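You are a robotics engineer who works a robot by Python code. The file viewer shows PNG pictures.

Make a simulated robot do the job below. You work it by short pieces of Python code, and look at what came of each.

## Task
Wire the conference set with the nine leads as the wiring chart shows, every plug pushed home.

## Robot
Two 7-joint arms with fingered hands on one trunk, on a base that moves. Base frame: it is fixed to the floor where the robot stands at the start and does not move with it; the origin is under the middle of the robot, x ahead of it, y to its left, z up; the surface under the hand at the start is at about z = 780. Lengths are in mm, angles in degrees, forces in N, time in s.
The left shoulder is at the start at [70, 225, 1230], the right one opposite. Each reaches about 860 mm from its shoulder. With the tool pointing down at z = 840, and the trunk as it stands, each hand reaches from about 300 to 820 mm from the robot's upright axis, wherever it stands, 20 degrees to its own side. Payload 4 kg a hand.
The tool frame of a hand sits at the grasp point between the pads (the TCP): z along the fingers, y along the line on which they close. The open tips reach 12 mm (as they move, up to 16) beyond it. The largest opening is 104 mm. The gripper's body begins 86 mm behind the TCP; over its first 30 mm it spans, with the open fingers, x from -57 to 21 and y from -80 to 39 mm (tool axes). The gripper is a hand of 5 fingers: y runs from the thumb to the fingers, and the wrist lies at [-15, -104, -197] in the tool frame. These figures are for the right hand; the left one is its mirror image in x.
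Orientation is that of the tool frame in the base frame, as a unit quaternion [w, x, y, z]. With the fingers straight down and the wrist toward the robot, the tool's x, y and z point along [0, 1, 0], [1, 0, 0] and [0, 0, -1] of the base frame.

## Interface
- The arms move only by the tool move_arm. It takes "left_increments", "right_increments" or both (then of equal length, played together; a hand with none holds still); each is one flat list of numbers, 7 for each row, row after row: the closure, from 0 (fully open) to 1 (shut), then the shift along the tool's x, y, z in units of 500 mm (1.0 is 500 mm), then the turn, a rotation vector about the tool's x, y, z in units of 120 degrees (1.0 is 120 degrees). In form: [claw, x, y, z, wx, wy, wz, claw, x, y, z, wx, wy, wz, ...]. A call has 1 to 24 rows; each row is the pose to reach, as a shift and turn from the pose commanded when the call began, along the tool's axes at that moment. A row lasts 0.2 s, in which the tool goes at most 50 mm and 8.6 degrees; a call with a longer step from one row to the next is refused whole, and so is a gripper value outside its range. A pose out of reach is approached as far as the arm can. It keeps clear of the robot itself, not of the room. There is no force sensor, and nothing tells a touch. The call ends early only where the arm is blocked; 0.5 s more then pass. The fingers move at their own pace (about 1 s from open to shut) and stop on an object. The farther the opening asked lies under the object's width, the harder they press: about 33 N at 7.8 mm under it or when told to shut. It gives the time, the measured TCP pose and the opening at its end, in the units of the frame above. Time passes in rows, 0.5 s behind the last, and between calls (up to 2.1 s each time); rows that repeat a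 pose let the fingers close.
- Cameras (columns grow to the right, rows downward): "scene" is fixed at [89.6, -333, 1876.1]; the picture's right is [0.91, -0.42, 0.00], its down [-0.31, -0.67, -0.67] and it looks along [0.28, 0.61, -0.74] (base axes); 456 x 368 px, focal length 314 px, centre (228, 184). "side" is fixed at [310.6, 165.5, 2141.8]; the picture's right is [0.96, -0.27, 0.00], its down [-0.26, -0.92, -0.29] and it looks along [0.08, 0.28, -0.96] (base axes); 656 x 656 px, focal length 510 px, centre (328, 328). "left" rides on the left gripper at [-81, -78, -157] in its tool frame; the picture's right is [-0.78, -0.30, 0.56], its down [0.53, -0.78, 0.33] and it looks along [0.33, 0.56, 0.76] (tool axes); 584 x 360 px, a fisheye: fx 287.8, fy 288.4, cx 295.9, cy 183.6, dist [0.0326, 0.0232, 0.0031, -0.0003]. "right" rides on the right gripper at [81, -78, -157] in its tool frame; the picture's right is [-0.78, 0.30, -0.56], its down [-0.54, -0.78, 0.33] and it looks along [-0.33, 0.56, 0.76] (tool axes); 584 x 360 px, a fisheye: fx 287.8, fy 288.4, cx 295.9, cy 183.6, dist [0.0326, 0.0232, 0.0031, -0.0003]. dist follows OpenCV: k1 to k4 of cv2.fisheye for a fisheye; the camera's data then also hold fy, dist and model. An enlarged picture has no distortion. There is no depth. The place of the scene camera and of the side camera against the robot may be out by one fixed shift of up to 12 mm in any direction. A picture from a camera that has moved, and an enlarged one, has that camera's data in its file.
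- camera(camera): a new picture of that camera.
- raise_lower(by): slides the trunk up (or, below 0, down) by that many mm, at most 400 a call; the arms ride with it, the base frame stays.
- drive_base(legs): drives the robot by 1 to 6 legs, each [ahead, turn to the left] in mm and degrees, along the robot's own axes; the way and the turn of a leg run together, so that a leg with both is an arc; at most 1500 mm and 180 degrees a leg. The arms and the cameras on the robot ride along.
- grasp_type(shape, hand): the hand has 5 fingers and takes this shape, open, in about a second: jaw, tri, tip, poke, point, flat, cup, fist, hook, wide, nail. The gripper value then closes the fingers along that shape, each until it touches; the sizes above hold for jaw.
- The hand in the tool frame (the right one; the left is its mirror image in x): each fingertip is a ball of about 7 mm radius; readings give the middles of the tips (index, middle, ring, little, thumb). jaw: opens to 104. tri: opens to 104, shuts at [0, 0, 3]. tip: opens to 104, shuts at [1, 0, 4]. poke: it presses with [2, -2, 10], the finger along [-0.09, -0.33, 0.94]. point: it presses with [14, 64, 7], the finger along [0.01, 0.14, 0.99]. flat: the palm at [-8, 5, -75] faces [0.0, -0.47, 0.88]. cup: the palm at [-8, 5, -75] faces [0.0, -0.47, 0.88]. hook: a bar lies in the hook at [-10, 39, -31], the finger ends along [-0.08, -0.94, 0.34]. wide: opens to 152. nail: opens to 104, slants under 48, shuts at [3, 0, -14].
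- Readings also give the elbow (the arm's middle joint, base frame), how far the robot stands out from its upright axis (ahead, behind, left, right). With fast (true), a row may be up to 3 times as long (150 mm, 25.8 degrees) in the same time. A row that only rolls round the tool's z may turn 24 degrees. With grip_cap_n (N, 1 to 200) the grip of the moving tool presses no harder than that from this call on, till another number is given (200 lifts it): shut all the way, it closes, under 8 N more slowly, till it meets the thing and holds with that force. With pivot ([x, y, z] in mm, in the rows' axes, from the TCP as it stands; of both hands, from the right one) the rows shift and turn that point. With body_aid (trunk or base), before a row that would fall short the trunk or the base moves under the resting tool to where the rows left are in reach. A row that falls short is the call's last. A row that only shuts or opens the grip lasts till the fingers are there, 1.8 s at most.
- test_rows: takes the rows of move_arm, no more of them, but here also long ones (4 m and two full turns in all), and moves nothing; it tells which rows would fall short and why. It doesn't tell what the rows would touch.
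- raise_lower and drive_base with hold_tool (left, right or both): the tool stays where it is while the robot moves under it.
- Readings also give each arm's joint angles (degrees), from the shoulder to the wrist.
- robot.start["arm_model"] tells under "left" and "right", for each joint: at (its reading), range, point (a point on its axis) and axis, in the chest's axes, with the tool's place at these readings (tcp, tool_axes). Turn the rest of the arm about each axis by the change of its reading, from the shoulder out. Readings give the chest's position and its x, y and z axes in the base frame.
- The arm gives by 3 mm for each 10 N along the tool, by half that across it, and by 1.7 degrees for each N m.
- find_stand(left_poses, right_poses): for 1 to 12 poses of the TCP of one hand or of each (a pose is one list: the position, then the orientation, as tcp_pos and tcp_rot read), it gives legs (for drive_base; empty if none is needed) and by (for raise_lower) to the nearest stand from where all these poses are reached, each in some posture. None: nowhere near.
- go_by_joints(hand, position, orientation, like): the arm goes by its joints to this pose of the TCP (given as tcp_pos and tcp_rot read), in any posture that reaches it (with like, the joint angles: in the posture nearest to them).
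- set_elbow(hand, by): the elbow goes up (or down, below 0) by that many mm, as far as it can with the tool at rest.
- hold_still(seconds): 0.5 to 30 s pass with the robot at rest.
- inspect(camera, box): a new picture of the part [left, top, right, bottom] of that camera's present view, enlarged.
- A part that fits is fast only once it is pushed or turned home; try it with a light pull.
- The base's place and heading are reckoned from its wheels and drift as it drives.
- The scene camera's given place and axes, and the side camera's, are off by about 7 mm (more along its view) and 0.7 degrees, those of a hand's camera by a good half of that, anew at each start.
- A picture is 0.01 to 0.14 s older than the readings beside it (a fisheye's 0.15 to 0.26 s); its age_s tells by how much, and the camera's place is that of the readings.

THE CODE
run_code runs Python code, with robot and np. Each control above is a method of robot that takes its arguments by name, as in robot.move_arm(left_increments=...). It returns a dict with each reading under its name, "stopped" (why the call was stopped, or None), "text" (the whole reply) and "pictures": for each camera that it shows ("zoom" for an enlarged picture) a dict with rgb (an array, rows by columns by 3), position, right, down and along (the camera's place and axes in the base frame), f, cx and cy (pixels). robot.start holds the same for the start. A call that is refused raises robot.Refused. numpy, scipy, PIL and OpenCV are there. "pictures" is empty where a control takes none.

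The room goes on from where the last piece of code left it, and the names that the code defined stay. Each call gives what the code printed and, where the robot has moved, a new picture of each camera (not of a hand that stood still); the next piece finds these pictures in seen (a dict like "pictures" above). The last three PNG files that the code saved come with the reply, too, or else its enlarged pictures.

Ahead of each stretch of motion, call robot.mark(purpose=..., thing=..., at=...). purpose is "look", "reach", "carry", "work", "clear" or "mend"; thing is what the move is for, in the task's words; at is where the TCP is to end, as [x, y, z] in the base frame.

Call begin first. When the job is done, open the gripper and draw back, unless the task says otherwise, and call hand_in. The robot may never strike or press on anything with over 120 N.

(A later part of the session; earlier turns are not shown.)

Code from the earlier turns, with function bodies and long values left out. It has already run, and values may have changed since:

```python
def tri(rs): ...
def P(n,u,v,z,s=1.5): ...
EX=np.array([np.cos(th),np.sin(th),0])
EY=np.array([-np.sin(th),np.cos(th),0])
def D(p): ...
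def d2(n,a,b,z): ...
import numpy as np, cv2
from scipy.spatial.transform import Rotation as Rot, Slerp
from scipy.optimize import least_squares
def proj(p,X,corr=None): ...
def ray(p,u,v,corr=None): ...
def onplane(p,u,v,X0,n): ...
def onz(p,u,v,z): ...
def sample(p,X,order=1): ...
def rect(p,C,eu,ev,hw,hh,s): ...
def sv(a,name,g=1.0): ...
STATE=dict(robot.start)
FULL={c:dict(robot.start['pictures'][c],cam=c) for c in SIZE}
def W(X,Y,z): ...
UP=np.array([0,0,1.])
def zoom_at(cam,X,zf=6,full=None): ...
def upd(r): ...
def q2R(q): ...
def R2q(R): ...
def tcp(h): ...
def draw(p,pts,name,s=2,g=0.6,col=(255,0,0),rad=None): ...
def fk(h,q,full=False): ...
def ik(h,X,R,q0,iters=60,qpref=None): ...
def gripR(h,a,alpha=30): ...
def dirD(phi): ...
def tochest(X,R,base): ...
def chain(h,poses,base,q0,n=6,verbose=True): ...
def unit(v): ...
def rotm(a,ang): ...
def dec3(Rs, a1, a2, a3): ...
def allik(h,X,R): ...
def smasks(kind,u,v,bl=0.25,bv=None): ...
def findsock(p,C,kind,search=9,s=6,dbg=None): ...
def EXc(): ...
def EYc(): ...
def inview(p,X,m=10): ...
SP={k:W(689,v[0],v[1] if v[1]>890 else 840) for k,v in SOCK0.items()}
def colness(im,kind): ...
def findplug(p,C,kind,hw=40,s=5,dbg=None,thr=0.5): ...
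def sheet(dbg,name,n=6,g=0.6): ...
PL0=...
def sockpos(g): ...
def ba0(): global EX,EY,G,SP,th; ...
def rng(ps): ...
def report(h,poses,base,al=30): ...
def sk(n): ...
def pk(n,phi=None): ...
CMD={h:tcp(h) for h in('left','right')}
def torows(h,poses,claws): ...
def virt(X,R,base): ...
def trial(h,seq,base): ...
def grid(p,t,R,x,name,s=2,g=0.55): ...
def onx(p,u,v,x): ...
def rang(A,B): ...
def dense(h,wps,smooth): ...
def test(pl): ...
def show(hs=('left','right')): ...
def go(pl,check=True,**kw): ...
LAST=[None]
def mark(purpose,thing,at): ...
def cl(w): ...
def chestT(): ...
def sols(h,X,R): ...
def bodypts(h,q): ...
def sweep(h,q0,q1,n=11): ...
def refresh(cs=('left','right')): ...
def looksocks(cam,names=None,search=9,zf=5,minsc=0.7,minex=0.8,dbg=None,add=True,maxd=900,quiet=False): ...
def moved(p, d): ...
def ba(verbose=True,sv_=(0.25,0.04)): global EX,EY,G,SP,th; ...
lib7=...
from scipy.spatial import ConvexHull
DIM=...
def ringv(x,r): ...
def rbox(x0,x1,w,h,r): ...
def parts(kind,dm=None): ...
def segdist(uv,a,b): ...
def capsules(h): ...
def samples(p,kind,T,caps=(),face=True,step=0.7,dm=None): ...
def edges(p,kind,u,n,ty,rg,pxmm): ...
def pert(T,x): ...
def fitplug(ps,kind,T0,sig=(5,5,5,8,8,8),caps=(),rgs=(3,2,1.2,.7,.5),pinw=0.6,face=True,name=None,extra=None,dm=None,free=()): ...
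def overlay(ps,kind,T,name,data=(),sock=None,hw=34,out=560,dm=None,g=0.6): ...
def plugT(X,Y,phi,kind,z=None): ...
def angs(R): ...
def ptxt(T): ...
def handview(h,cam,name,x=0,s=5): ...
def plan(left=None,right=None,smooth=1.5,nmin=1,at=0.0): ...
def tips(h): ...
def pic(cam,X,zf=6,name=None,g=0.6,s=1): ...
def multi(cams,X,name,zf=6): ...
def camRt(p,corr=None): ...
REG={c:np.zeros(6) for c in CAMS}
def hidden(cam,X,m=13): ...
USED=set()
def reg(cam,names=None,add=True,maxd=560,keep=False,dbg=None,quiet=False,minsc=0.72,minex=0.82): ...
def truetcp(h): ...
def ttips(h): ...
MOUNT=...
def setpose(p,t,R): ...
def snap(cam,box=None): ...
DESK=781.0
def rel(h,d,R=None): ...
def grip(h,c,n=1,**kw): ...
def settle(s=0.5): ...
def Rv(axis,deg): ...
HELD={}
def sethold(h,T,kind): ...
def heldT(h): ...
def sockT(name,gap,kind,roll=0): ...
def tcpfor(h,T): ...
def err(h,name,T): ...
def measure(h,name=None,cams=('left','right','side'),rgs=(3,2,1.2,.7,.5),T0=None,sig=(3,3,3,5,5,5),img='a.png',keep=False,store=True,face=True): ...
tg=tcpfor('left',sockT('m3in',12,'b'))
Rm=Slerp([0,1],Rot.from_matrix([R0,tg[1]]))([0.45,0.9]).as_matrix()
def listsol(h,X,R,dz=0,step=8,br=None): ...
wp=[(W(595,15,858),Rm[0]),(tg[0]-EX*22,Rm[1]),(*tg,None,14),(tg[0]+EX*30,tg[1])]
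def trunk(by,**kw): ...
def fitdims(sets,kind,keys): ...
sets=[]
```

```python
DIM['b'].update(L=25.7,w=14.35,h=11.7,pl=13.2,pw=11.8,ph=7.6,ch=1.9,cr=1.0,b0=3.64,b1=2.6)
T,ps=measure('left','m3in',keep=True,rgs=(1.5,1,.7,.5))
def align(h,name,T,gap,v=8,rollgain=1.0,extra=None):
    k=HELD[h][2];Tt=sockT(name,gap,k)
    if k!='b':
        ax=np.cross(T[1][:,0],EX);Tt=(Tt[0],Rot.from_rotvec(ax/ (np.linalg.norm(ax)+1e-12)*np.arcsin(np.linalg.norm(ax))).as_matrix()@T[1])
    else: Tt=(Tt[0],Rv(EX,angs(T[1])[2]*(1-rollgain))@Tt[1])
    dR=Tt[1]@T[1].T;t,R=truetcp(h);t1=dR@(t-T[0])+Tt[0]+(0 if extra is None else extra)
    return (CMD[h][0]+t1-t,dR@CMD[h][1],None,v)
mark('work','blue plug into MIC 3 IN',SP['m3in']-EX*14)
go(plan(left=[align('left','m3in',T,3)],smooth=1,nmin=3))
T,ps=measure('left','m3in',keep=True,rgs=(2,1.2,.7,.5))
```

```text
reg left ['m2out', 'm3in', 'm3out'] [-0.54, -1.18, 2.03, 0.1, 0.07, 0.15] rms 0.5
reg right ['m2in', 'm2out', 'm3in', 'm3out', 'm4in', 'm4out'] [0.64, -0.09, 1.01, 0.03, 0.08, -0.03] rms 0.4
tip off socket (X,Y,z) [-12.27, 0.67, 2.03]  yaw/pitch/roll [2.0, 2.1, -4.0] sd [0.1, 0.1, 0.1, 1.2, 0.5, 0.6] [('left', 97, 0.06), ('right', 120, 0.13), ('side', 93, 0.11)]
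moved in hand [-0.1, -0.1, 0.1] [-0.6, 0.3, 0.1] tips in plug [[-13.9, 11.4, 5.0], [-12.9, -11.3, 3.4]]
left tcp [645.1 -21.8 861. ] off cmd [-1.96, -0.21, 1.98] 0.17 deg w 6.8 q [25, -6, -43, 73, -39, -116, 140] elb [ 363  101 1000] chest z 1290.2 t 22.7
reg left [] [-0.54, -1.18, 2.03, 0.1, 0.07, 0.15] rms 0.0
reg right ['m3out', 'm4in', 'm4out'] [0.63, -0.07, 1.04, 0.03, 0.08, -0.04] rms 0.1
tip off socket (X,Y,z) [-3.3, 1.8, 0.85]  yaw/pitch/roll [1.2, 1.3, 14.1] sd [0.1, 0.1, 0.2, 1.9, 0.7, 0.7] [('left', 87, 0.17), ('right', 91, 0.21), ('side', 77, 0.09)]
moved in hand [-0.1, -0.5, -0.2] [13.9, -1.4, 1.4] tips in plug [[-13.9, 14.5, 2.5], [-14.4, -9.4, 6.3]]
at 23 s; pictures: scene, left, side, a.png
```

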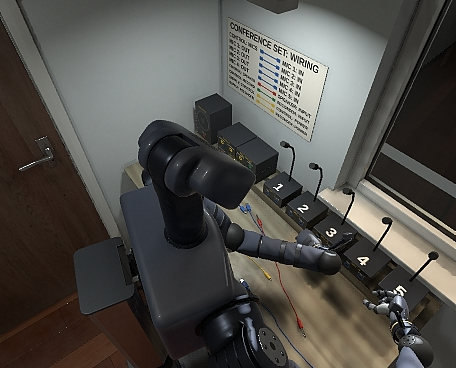

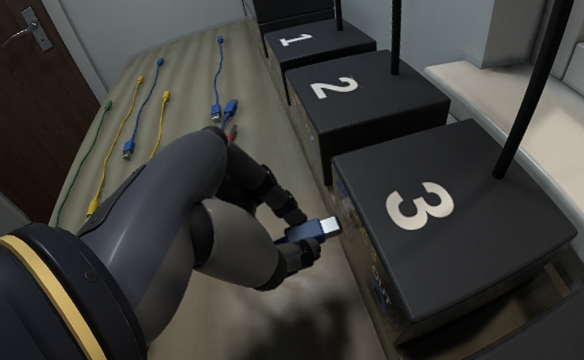

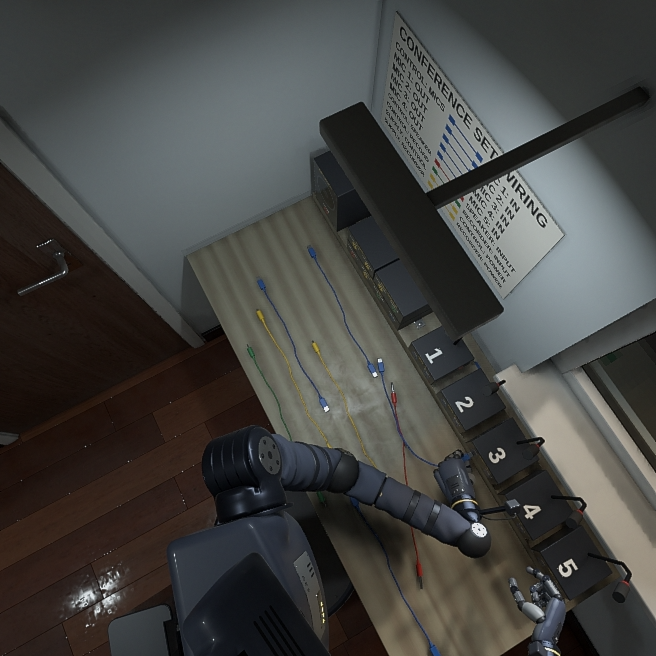

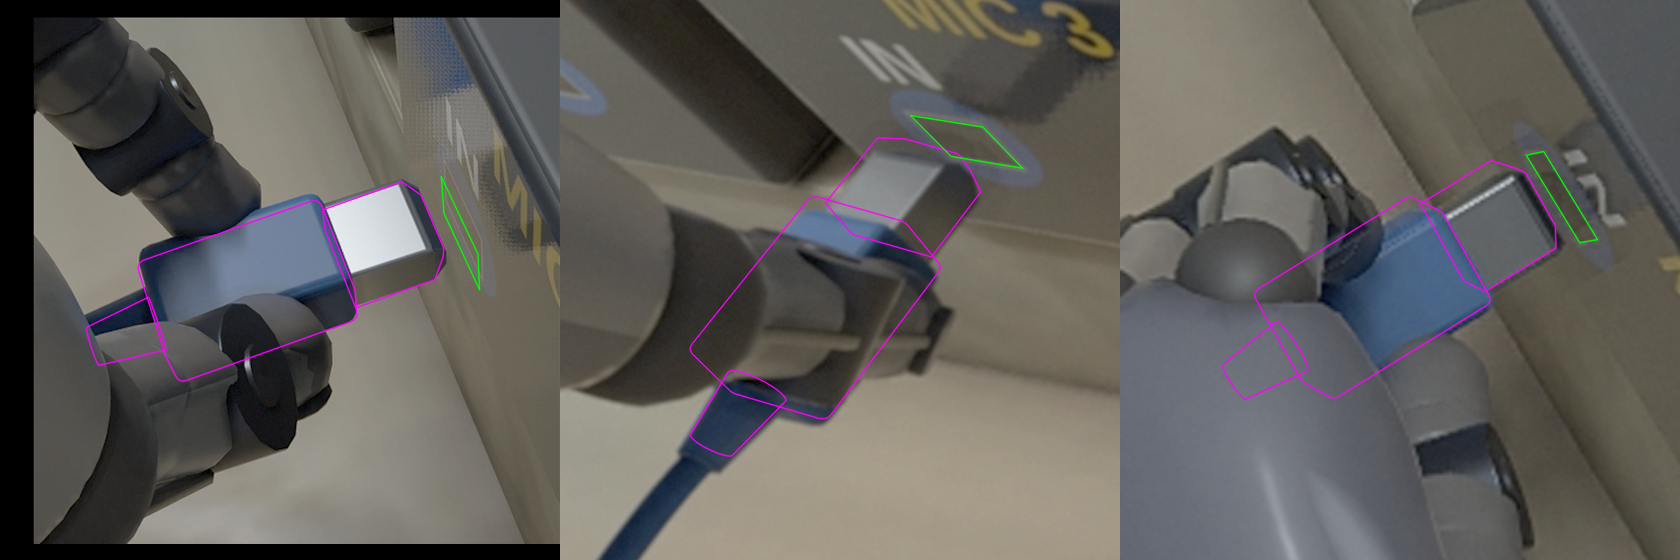

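```python
lib7=lib7.replace("x=np.zeros(6+len(free));","x=np.zeros(6+3*len(ps));ix={id(p):6+3*i for i,p in enumerate(ps)};sn=np.repeat([p.get('sn',0.15) for p in ps],3);")
lib7=lib7.replace("X,u,n,ty,pm=samples(p,kind,T,caps,face,dm=dm)","o=x[ix[id(p)]:][:3];X,u,n,ty,pm=samples(p,kind,(T[0]+o,T[1]),[(a+o*(h==p['cam']),b+o*(h==p['cam']),r,h,c) for a,b,r,h,c in caps],face,dm=dm)")
lib7=lib7.replace("e=((proj(p,t+X@R.T)-u)*n).sum(1)*w;","e=((proj(p,t+x[ix[id(p)]:][:3]+X@R.T)-u)*n).sum(1)*w;").replace("r.append(x[:6]/sig)","r.append(x[:6]/sig);r.append(x[6:]/sn)")
lib7=lib7.replace("T=pert(T0,x);sd=np.sqrt(np.diag(np.linalg.inv(f.jac.T@f.jac)))","T=pert(T0,x);sd=np.sqrt(np.diag(np.linalg.inv(f.jac.T@f.jac)))[:6]\n    for p in ps: p['off']=x[ix[id(p)]:][:3]")
lib7=lib7.replace("((proj(p,T[0]+X@T[1].T)-u)*n)","((proj(p,T[0]+p['off']+X@T[1].T)-u)*n)").replace("uv=proj(p,t+V@R.T);cv2.polylines","uv=proj(p,t+p.get('off',0)+V@R.T);cv2.polylines").replace("np.array([sock+EY*a","np.array([sock+(p.get('off',0) if p.get('sn',0)>.5 else 0)+EY*a")
_D={k:dict(v) for k,v in DIM.items()};exec(lib7);DIM.update(_D)
lib9b=r'''
def measure(h,name=None,cams=('left','right','side'),rgs=(3,2,1.2,.7,.5),T0=None,sig=(3,3,3,2,4,4),img='a.png',keep=False,store=True,face=True):
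    sn={}
    for c in cams:
        if c in MOUNT:
            o=reg(c,keep=(keep or c!=h),add=False,quiet=True);sn[c]=0.15 if len(o)>=3 and c!=h else (0.4 if len(o)>=2 else 1.2);print(c,len(o),np.round(REG[c],2).tolist(),end=' | ')
    T0=T0 or heldT(h);k=HELD[h][2];c0=T0[0]+T0[1][:,0]*(DIM[k]['pl']-26)/2
    ps=[zoom_at(c,c0) for c in cams if inview(FULL[c],c0,3)]
    for p in ps: p['sn']=sn.get(p['cam'],0.15)
    T,sd,info=fitplug(ps,k,T0,sig=sig,caps=capsules('left')+capsules('right'),rgs=rgs,face=face)
    overlay(ps,k,T,img,sock=SP[name] if name else None)
    print();print(err(h,name,T) if name else ptxt(T),'sd',np.round(sd,1).tolist(),info,[np.round(D(p['off']),1).tolist() for p in ps])
    for p in ps:
        if p['cam']==h: REG[h][:3]-=camRt(p)[0].T@p['off'];FULL[h]['vc']=REG[h].copy()
    T1=heldT(h)
    print('moved in hand',np.round(T1[1].T@(T[0]-T1[0]),1).tolist(),np.round(np.degrees(Rot.from_matrix(T1[1].T@T[1]).as_rotvec()),1).tolist(),'tips in plug',[np.round(T[1].T@(x-T[0]),1).tolist() for x in ttips(h)])
    if store: sethold(h,T,k)
    return T,ps
'''
exec(lib9b)
a_,B_,k_=HELD['left'];HELD['left']=(a_+B_@np.array([0.1,0.5,0.2]),B_@Rot.from_rotvec(np.radians([13.9,-1.4,1.4])).inv().as_matrix(),k_)
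T,ps=measure('left','m3in',keep=True,rgs=(3,2,1.2,.7,.5))
```

```text
left 0 [-0.54, -1.18, 2.03, 0.1, 0.07, 0.15] | right 3 [0.62, -0.07, 1.06, 0.03, 0.08, -0.04] | 
tip off socket (X,Y,z) [-4.3, 0.66, 0.75]  yaw/pitch/roll [-0.1, 0.9, 1.0] sd [0.2, 0.2, 0.3, 1.3, 0.6, 0.6] [('left', 98, 0.07), ('right', 109, 0.16), ('side', 85, 0.28)] [[1.1, 1.2, 0.5], [-0.2, 0.1, -0.1], [0.2, -0.1, 0.1]]
moved in hand [0.0, -0.1, 0.2] [0.8, -1.2, -0.1] tips in plug [[-14.4, 12.8, 5.2], [-14.2, -11.2, 3.3]]
at 23 s; pictures: a.png
```

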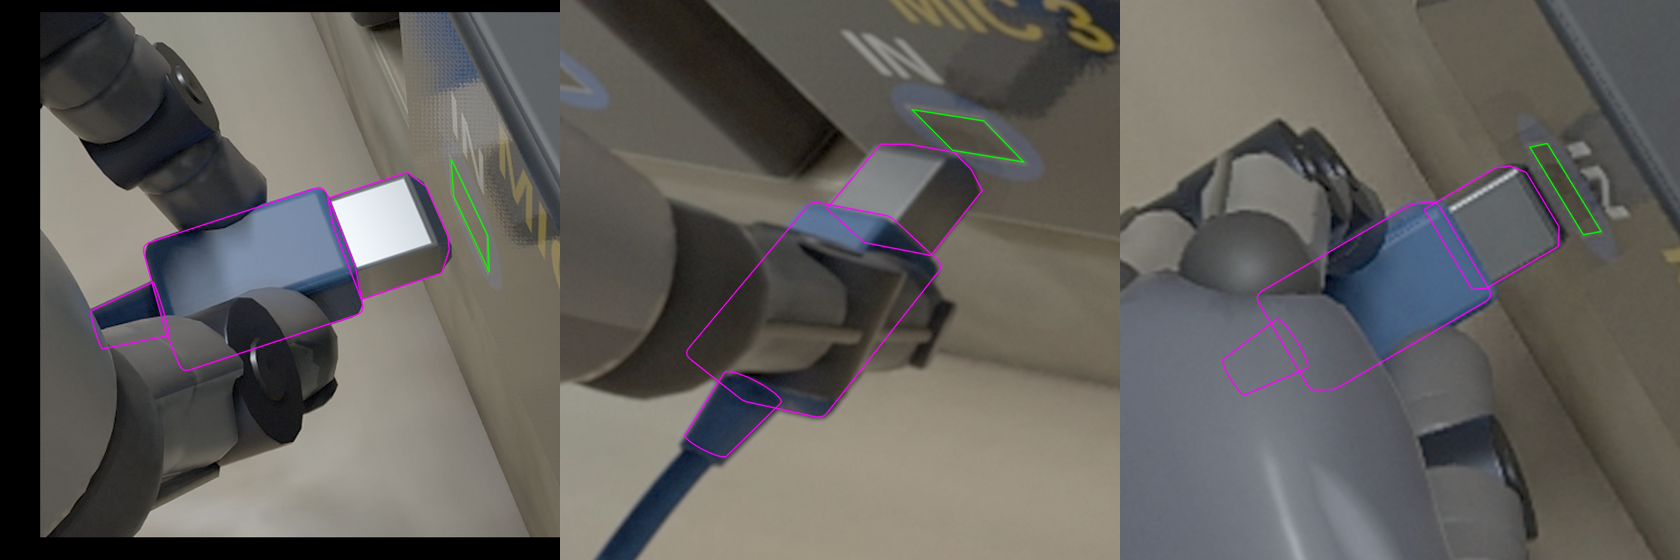

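```python
go(plan(left=[(*rel('left',EX*1.5-EY*0.6-UP*0.7),None,3),(*rel('left',EX*10.5-EY*0.6-UP*0.7),None,3.5)],smooth=1))
T,ps=measure('left','m3in',keep=True,rgs=(3,2,1.2,.7,.5),store=False);print(STATE['left_fingertips'])
```

```text
left tcp [652.  -22.4 860.5] off cmd [-5.53, -0.26, 2.18] 0.18 deg w 6.8 q [26, -6, -43, 71, -37, -115, 141] elb [ 370   97 1002] chest z 1288.9 t 24.2
left 0 [-1.21, 0.32, 1.58, 0.1, 0.07, 0.15] | right 3 [0.27, -0.76, 0.98, 0.13, 0.02, -0.03] | 
tip off socket (X,Y,z) [3.0, -0.31, 0.37]  yaw/pitch/roll [-1.7, 1.8, 1.5] sd [0.2, 0.2, 0.3, 1.3, 0.7, 0.7] [('left', 76, 0.03), ('right', 93, 0.08), ('side', 64, 0.08)] [[-1.7, -0.0, -0.4], [0.0, 0.0, 0.0], [-0.0, 0.0, -0.0]]
moved in hand [-1.3, 0.0, -0.5] [0.6, -0.9, -1.6] tips in plug [[-13.2, 11.8, 5.3], [-13.2, -11.3, 3.9]]
[[-1.0, 10.4, 4.2], [9.6, -2.3, -58.4], [25.1, -3.7, -66.1], [37.2, -4.7, -70.9], [-0.8, -12.6, 2.4]]
at 24 s; pictures: scene, left, side, a.png
```

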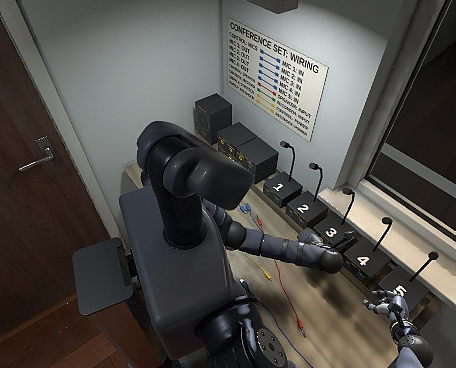

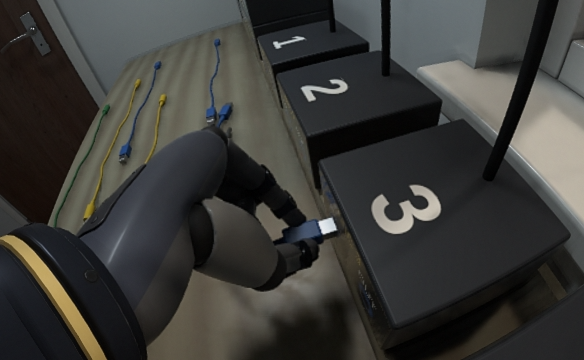

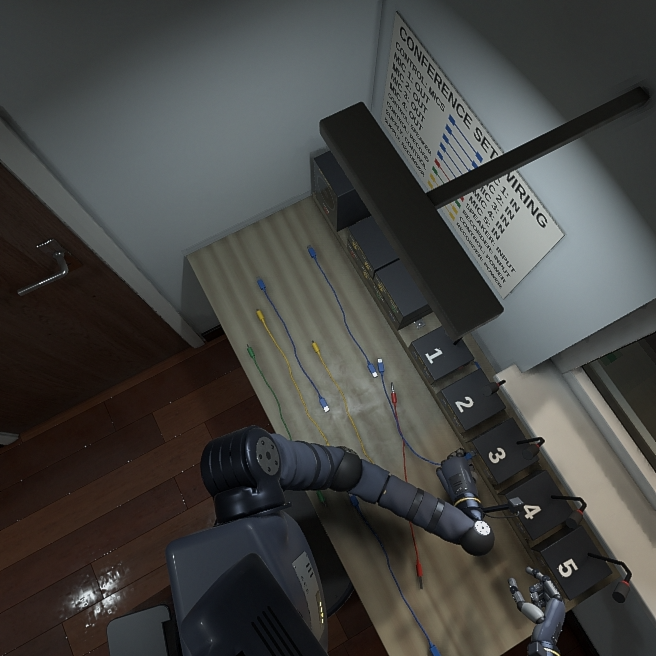

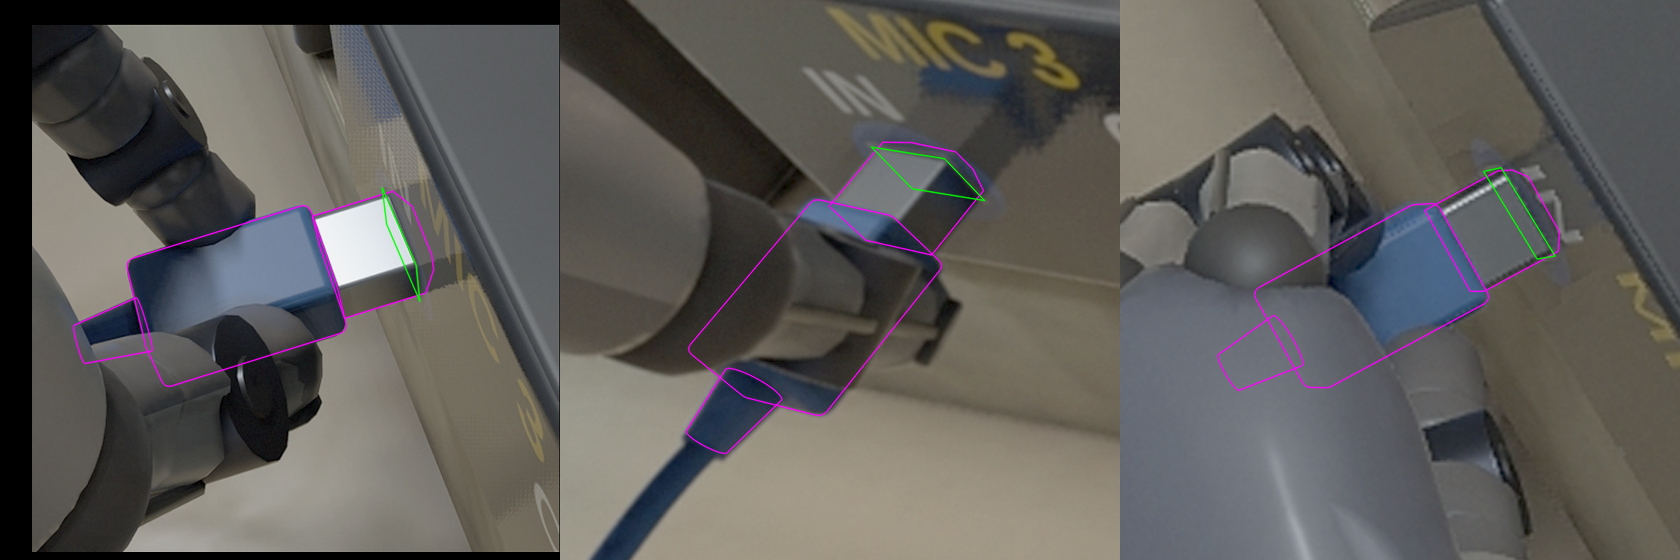

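```python
go(plan(left=[(*rel('left',EX*7-UP*0.5),None,3.5)],smooth=1))
T,ps=measure('left','m3in',keep=True,rgs=(4,3,2,1.2,.7,.5),store=False);print(STATE['left_fingertips'])
```

```text
left tcp [657.8 -23.  860. ] off cmd [-6.72, -0.85, 2.18] 0.18 deg w 7.6 q [28, -5, -46, 70, -33, -116, 142] elb [ 380  101 1006] chest z 1289.6 t 25.0
left 0 [0.35, -0.47, 1.41, 0.1, 0.07, 0.15] | right 3 [0.36, -0.79, 1.08, 0.12, 0.05, -0.06] | 
tip off socket (X,Y,z) [6.47, -0.34, 0.29]  yaw/pitch/roll [-4.5, 0.8, 1.3] sd [0.2, 0.2, 0.3, 1.5, 0.8, 0.8] [('left', 56, 0.05), ('right', 72, 0.1), ('side', 46, 0.15)] [[1.3, -0.3, 0.2], [-0.1, 0.0, -0.0], [0.1, -0.0, 0.0]]
moved in hand [-2.3, 0.9, 0.4] [0.3, 0.0, -4.4] tips in plug [[-12.7, 11.6, 4.7], [-12.6, -10.6, 3.1]]
[[-1.4, 11.8, 4.1], [9.6, -2.3, -58.4], [25.1, -3.7, -66.1], [37.2, -4.7, -70.9], [-0.1, -10.3, 2.0]]
at 25 s; pictures: scene, left, side, a.png
```

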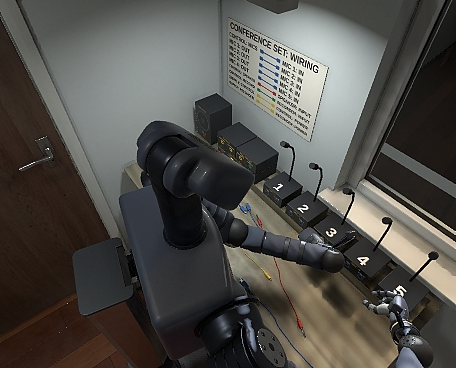

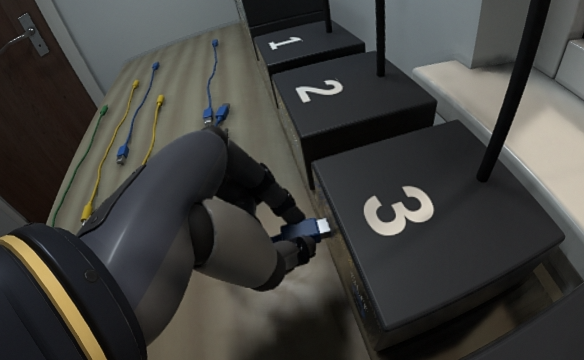

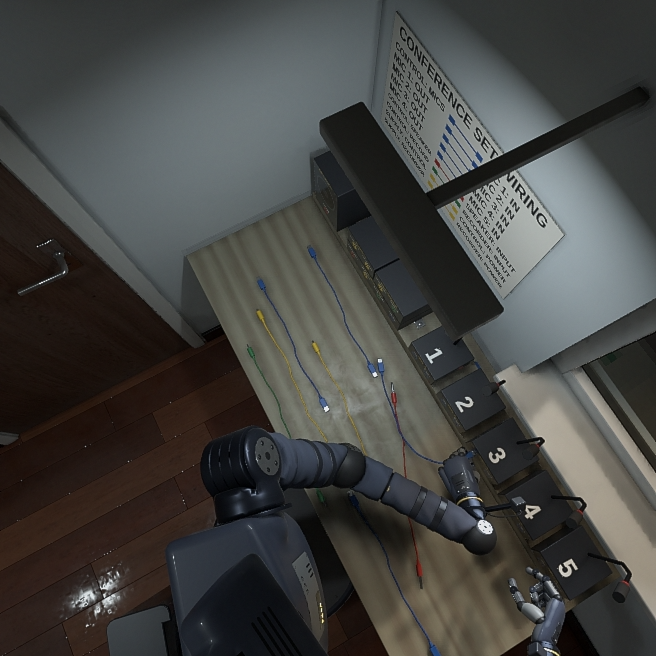

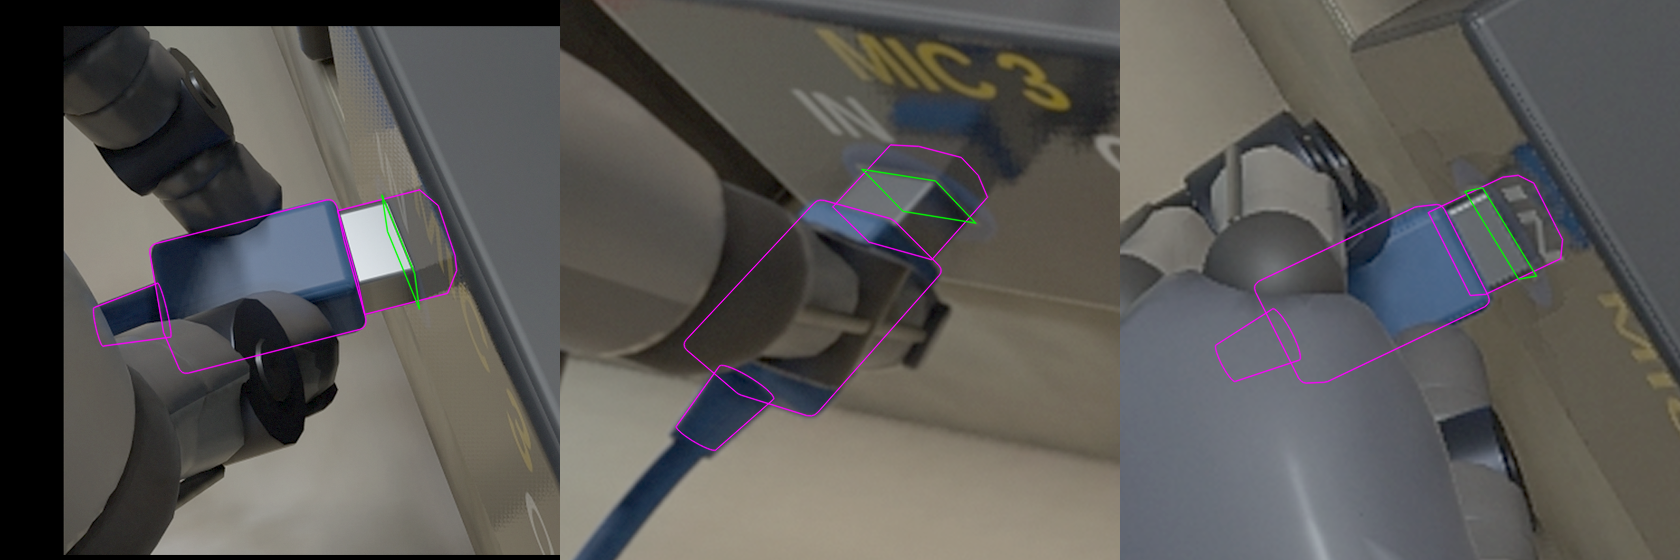

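```python
Rn=Rv(UP,2.5)@CMD['left'][1]
go(plan(left=[(CMD['left'][0]+EX*2-EY*1.5,Rn,None,2.5),(CMD['left'][0]+EX*8.5-EY*1.5,Rn,None,3.5)],smooth=1))
T,ps=measure('left','m3in',keep=True,rgs=(4,3,2,1.2,.7,.5),store=False);print(STATE['left_fingertips'])
```

```text
left tcp [664.5 -25.5 860.6] off cmd [-8.49, -1.79, 2.78] 0.31 deg w 8.1 q [30, -6, -44, 66, -33, -116, 144] elb [ 386   92 1018] chest z 1289.6 t 26.1
left 0 [-0.97, -0.16, 1.66, 0.1, 0.07, 0.15] | right 3 [-0.01, -0.88, 0.86, 0.14, -0.04, -0.05] | 
tip off socket (X,Y,z) [15.42, -0.27, 0.88]  yaw/pitch/roll [-1.0, 1.1, 0.7] sd [0.2, 0.2, 0.4, 1.4, 1.1, 0.9] [('left', 49, 0.05), ('right', 45, 0.18), ('side', 42, 0.11)] [[-2.6, 0.1, -0.1], [0.1, -0.0, 0.0], [-0.1, 0.0, -0.0]]
moved in hand [-2.6, 2.1, 0.2] [-0.3, -0.4, -3.5] tips in plug [[-13.9, 12.0, 4.2], [-12.0, -12.1, 4.5]]
[[0.6, 13.2, 4.4], [9.6, -2.3, -58.4], [25.1, -3.7, -66.1], [37.2, -4.7, -70.9], [-1.0, -10.6, 1.0]]
at 26 s; pictures: scene, left, side, a.png
```

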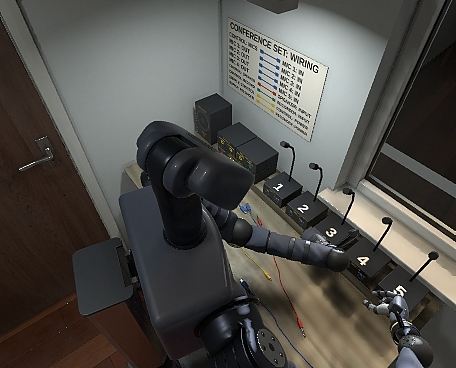

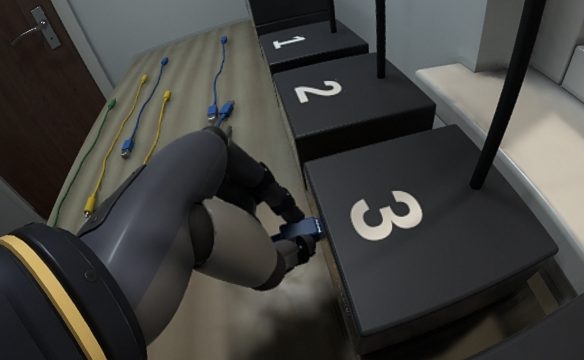

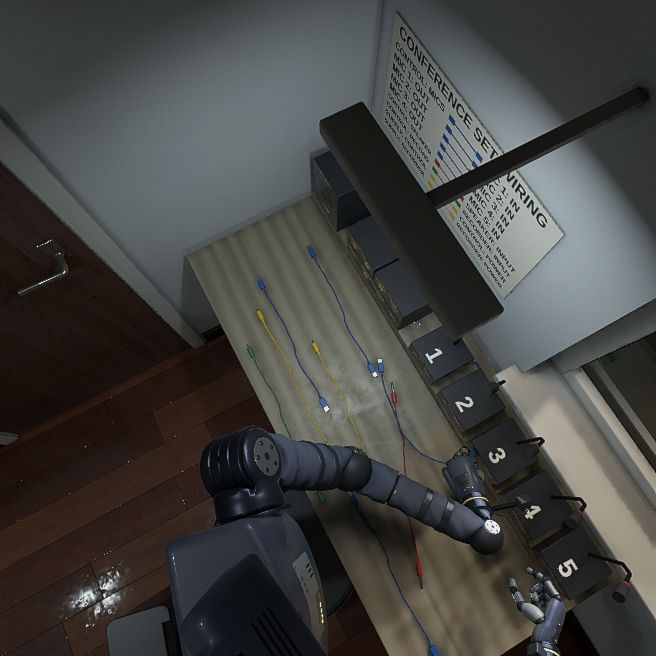

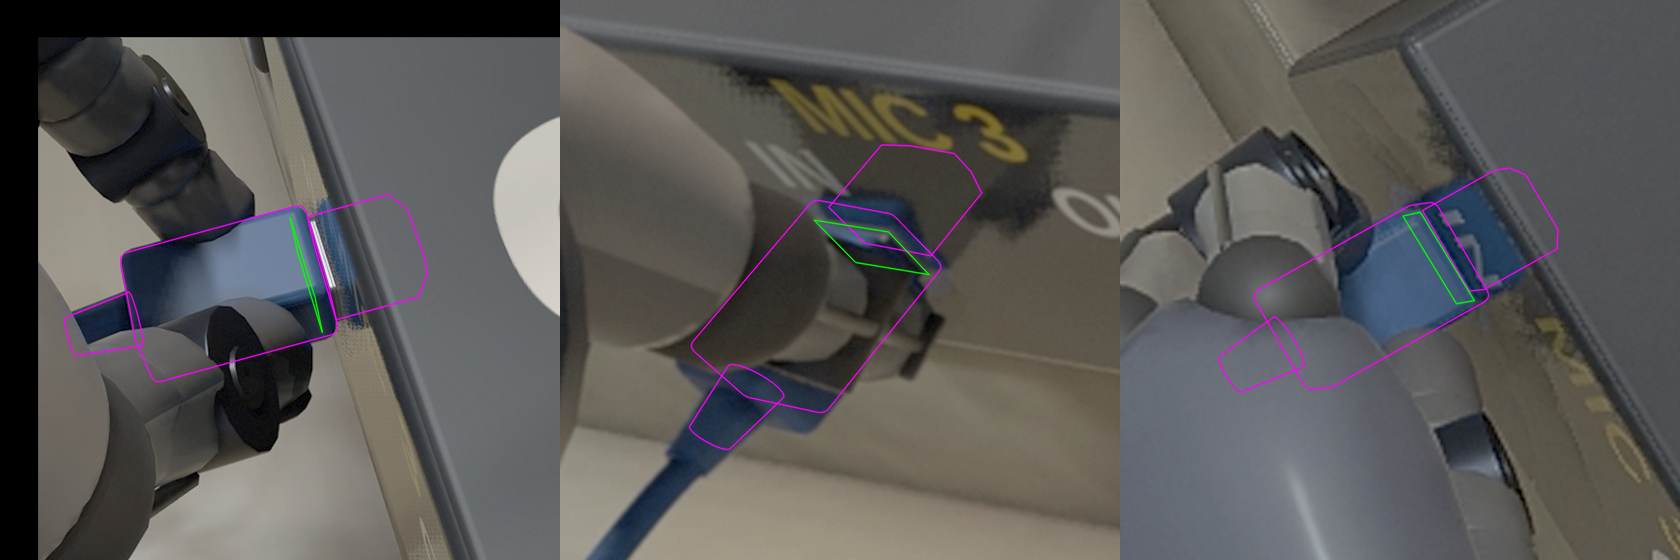

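```python
go(plan(left=[(CMD['left'][0]+EX*3.5-UP*0.5,CMD['left'][1],None,2)],smooth=1));print(STATE['left_fingertips'])
def crop(p,X,hw,out=560,g=0.6):
    Rc,tc=camRt(p);pm=p['f']/((X-tc)@Rc[:,2]);u0=proj(p,X)-hw*pm;k=out/(2*hw*pm)
    M=np.array([[k,0,(0.5-u0[0])*k-0.5],[0,k,(0.5-u0[1])*k-0.5]]);im=cv2.warpAffine(np.asarray(p['rgb']),M,(out,out),flags=cv2.INTER_CUBIC);return 255*(im/255.)**g
def close(X,cams=('left','right','side'),hw=24,name='a.png'):
    ps=[pic(c,X) for c in cams];sheet([crop(p,X,hw) for p in ps],name,3,1);return ps
ps=close(SP['m3in']-EX*8)
```

```text
left tcp [667.  -26.1 860.5] off cmd [-9.58, -2.44, 3.18] 0.31 deg w 8.0 q [32, -6, -46, 65, -30, -116, 146] elb [ 392   95 1019] chest z 1290.4 t 27.2
[[0.6, 14.3, 3.5], [9.6, -2.3, -58.4], [25.1, -3.7, -66.1], [37.2, -4.7, -70.9], [1.3, -9.1, 1.0]]
at 27 s; pictures: scene, side, a.png
```

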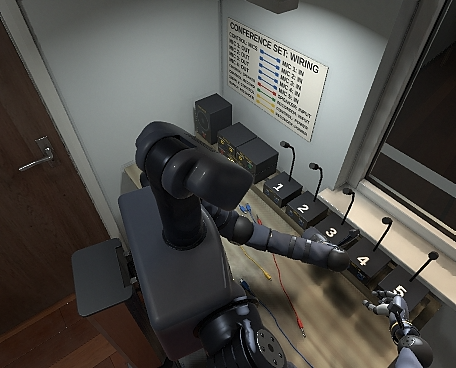

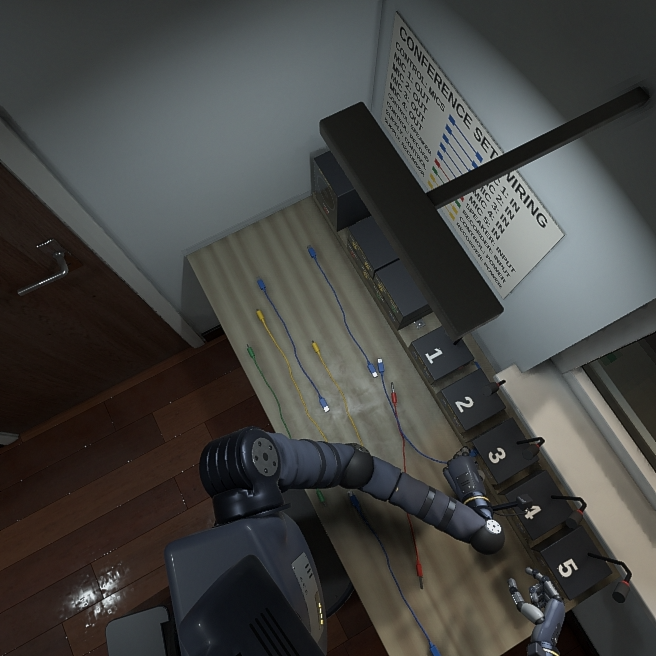

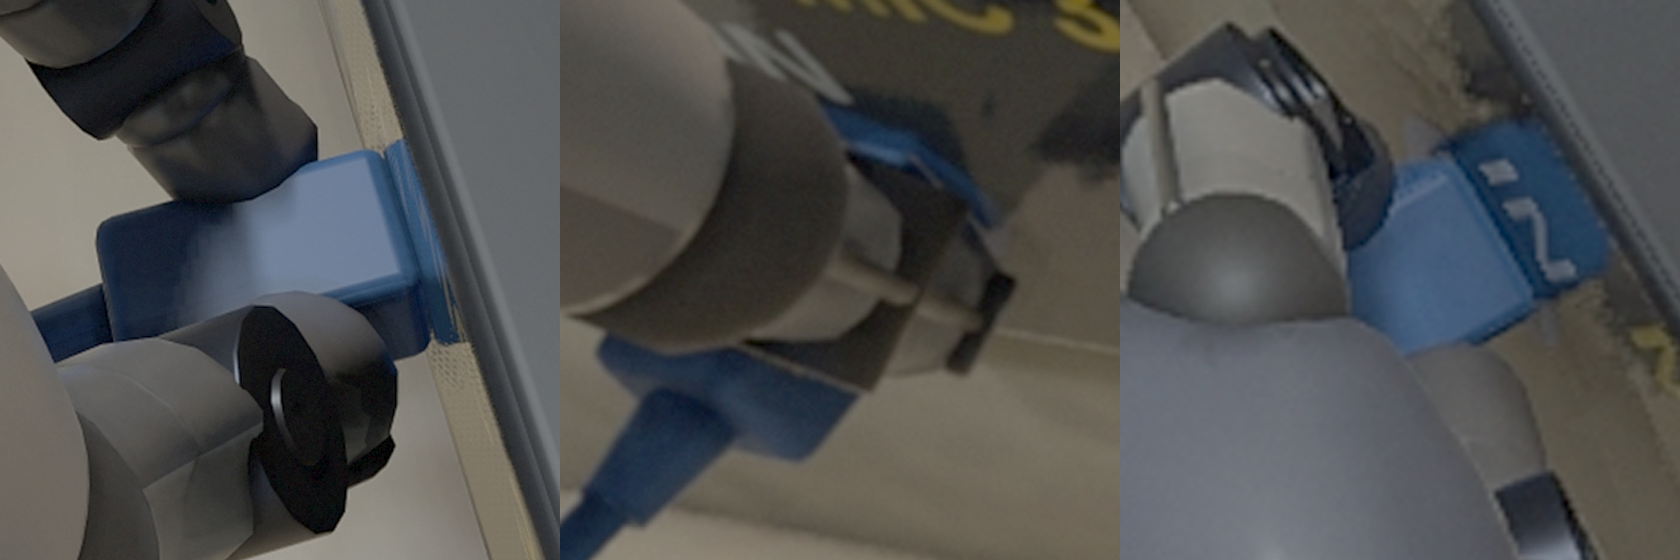

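```python
USED.add('m3in')
def rows(h,seq):
    # seq: (pos,R,claw) row by row
    return {h:([(s[0],s[1]) for s in seq],np.array([s[2] for s in seq],float))}
t0,R0=CMD['left'];mark('clear','blue plug in MIC 3 IN',t0-EX*60+UP*50)
seq=[(t0-EX*6+UP*1.5,R0,1),(t0-EX*11.5+UP*2,R0,1),(t0-EX*11.5+UP*2,R0,1),(t0-EX*11.5+UP*2,R0,cl(36)),(t0-EX*16+UP*10,R0,cl(36)),(t0-EX*30+UP*30,R0,cl(36)),(t0-EX*48+UP*45+EY*8,Rv(UP,-5)@R0,cl(36)),(t0-EX*60+UP*52+EY*20,Rv(UP,-11)@R0,cl(36))]
go(rows('left',seq));HELD.pop('left')
reg('left');reg('right')
ps=close(SP['m3in']-EX*12,hw=30)
p=pic('side',W(590,260,786),6,'b.png')
```

```text
["left hand would fall short: row 6, 7, 8 (row 6: the arm would meet the robot's body; short by 23.0 mm and 0.0 degrees; the last pose is in reach with the trunk moved by 50.0 mm; with body_aid the robot looks for a place from which the rows are in reach)"]
NOT MOVED
reg left [] [0.0, -0.0, 0.0, 0.0, 0.0, 0.0] rms 0.0
reg right ['m3out', 'm4in', 'm4out'] [-0.06, 0.22, 0.65, -0.03, 0.06, -0.01] rms 0.4
at 27 s; pictures: scene, side, a.png, b.png
```

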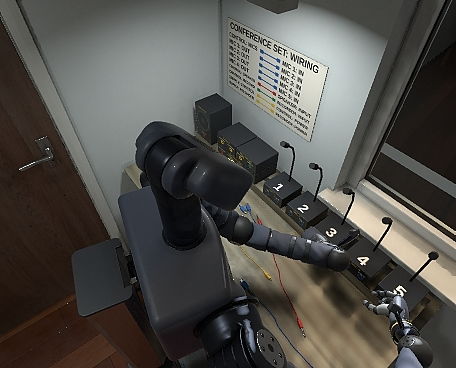

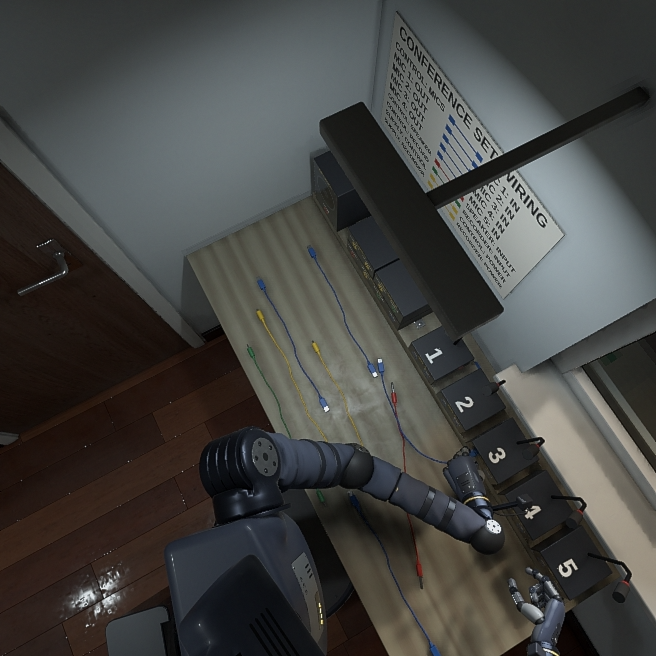

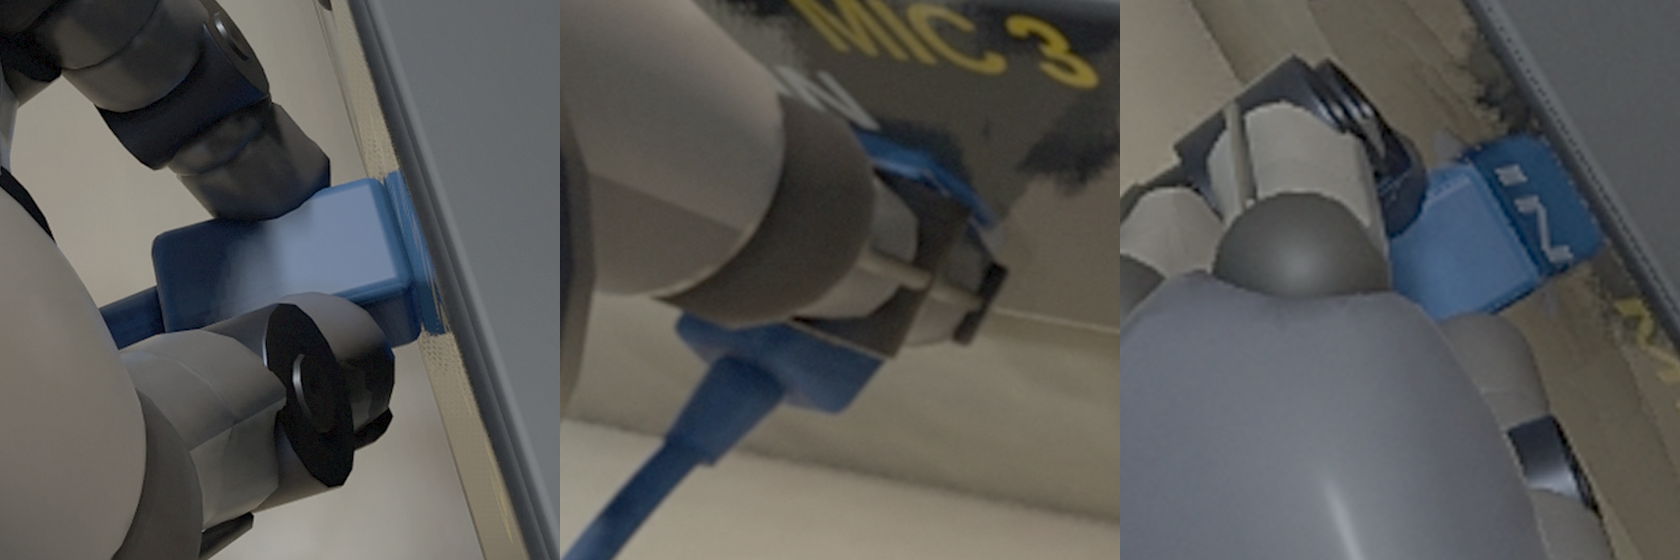

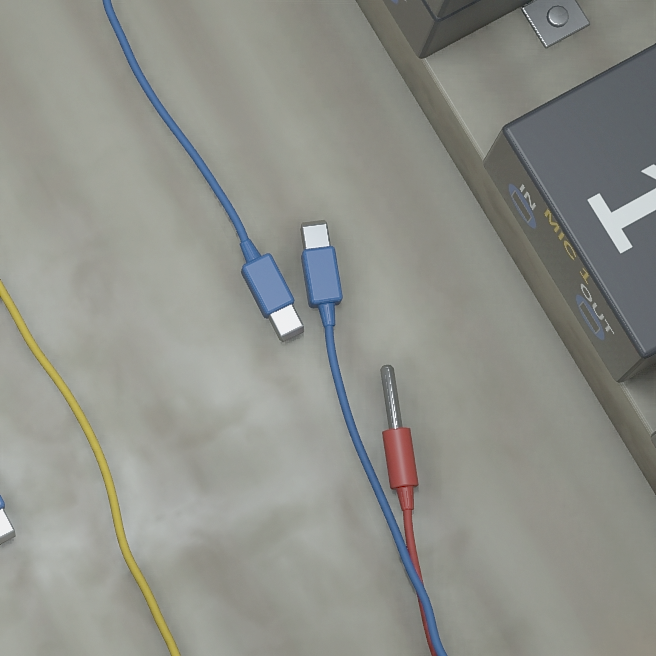

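```python
def locate(kind,X,Y,phi,cams=('side','scene'),name='a.png',rgs=(6,4,3,2,1.2,.7,.5),z=None,free=False):
    T0=plugT(X,Y,phi,kind,DESK+(5.85 if kind=='b' else 6) if z is None else z)
    ps=[zoom_at(c,T0[0]-T0[1][:,0]*8) for c in cams if inview(FULL[c],T0[0],4)]
    for p in ps: p['sn']=0.5 if p['cam'] in MOUNT else 0.2
    T,sd,info=fitplug(ps,kind,T0,sig=(8,8,5,20,10,15) if free else (8,8,0.4,1,1,15),face=False,caps=capsules('left')+capsules('right'),rgs=rgs)
    if name: overlay(ps,kind,T,name)
    print(ptxt(T),'centre',D(T[0]-T[1][:,0]*13),info);return T
for uv in((322,276),(269,283),(400,458)): print(D(onz(p,*uv,787)))
Tb2L=locate('b',598,283,67,('side','scene','left'));Tb1R=locate('b',575,290,-93,('side','scene','left'),'b.png')
t0,R0=CMD['left'];print(D(t0))
for up,yaw in((16,-25),(14,-35)):
    seq=[(t0-EX*6+UP*1.5,R0),(t0-EX*11.5+UP*2,R0),(t0-EX*18+UP*up,R0),(t0-EX*45+UP*(up+8)+EY*40,Rv(UP,yaw)@R0),(W(620,200,900),gripR('left',dirD(-70),22)),(W(620,297,830),gripR('left',dirD(-105),10))]
    print(test(plan(left=seq)))
```

```text
[599.4 282.2 787. ]
[576.6 290.9 787. ]
[588.1 193.7 787. ]
shoulder [604.28, 293.76, 786.18] yaw/pitch/roll [68.2, 0.3, -0.5] centre [599.4 281.7 786.1] [('side', 172, 0.06), ('scene', 157, 0.07), ('left', 145, 0.1)]
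shoulder [575.14, 277.38, 786.13] yaw/pitch/roll [-93.0, 0.1, 0.6] centre [575.8 290.4 786.1] [('side', 169, 0.09), ('scene', 162, 0.05), ('left', 134, 0.07)]
[676.5 -23.7 857.3]
True
True
at 27 s; pictures: scene, side, a.png, b.png
```

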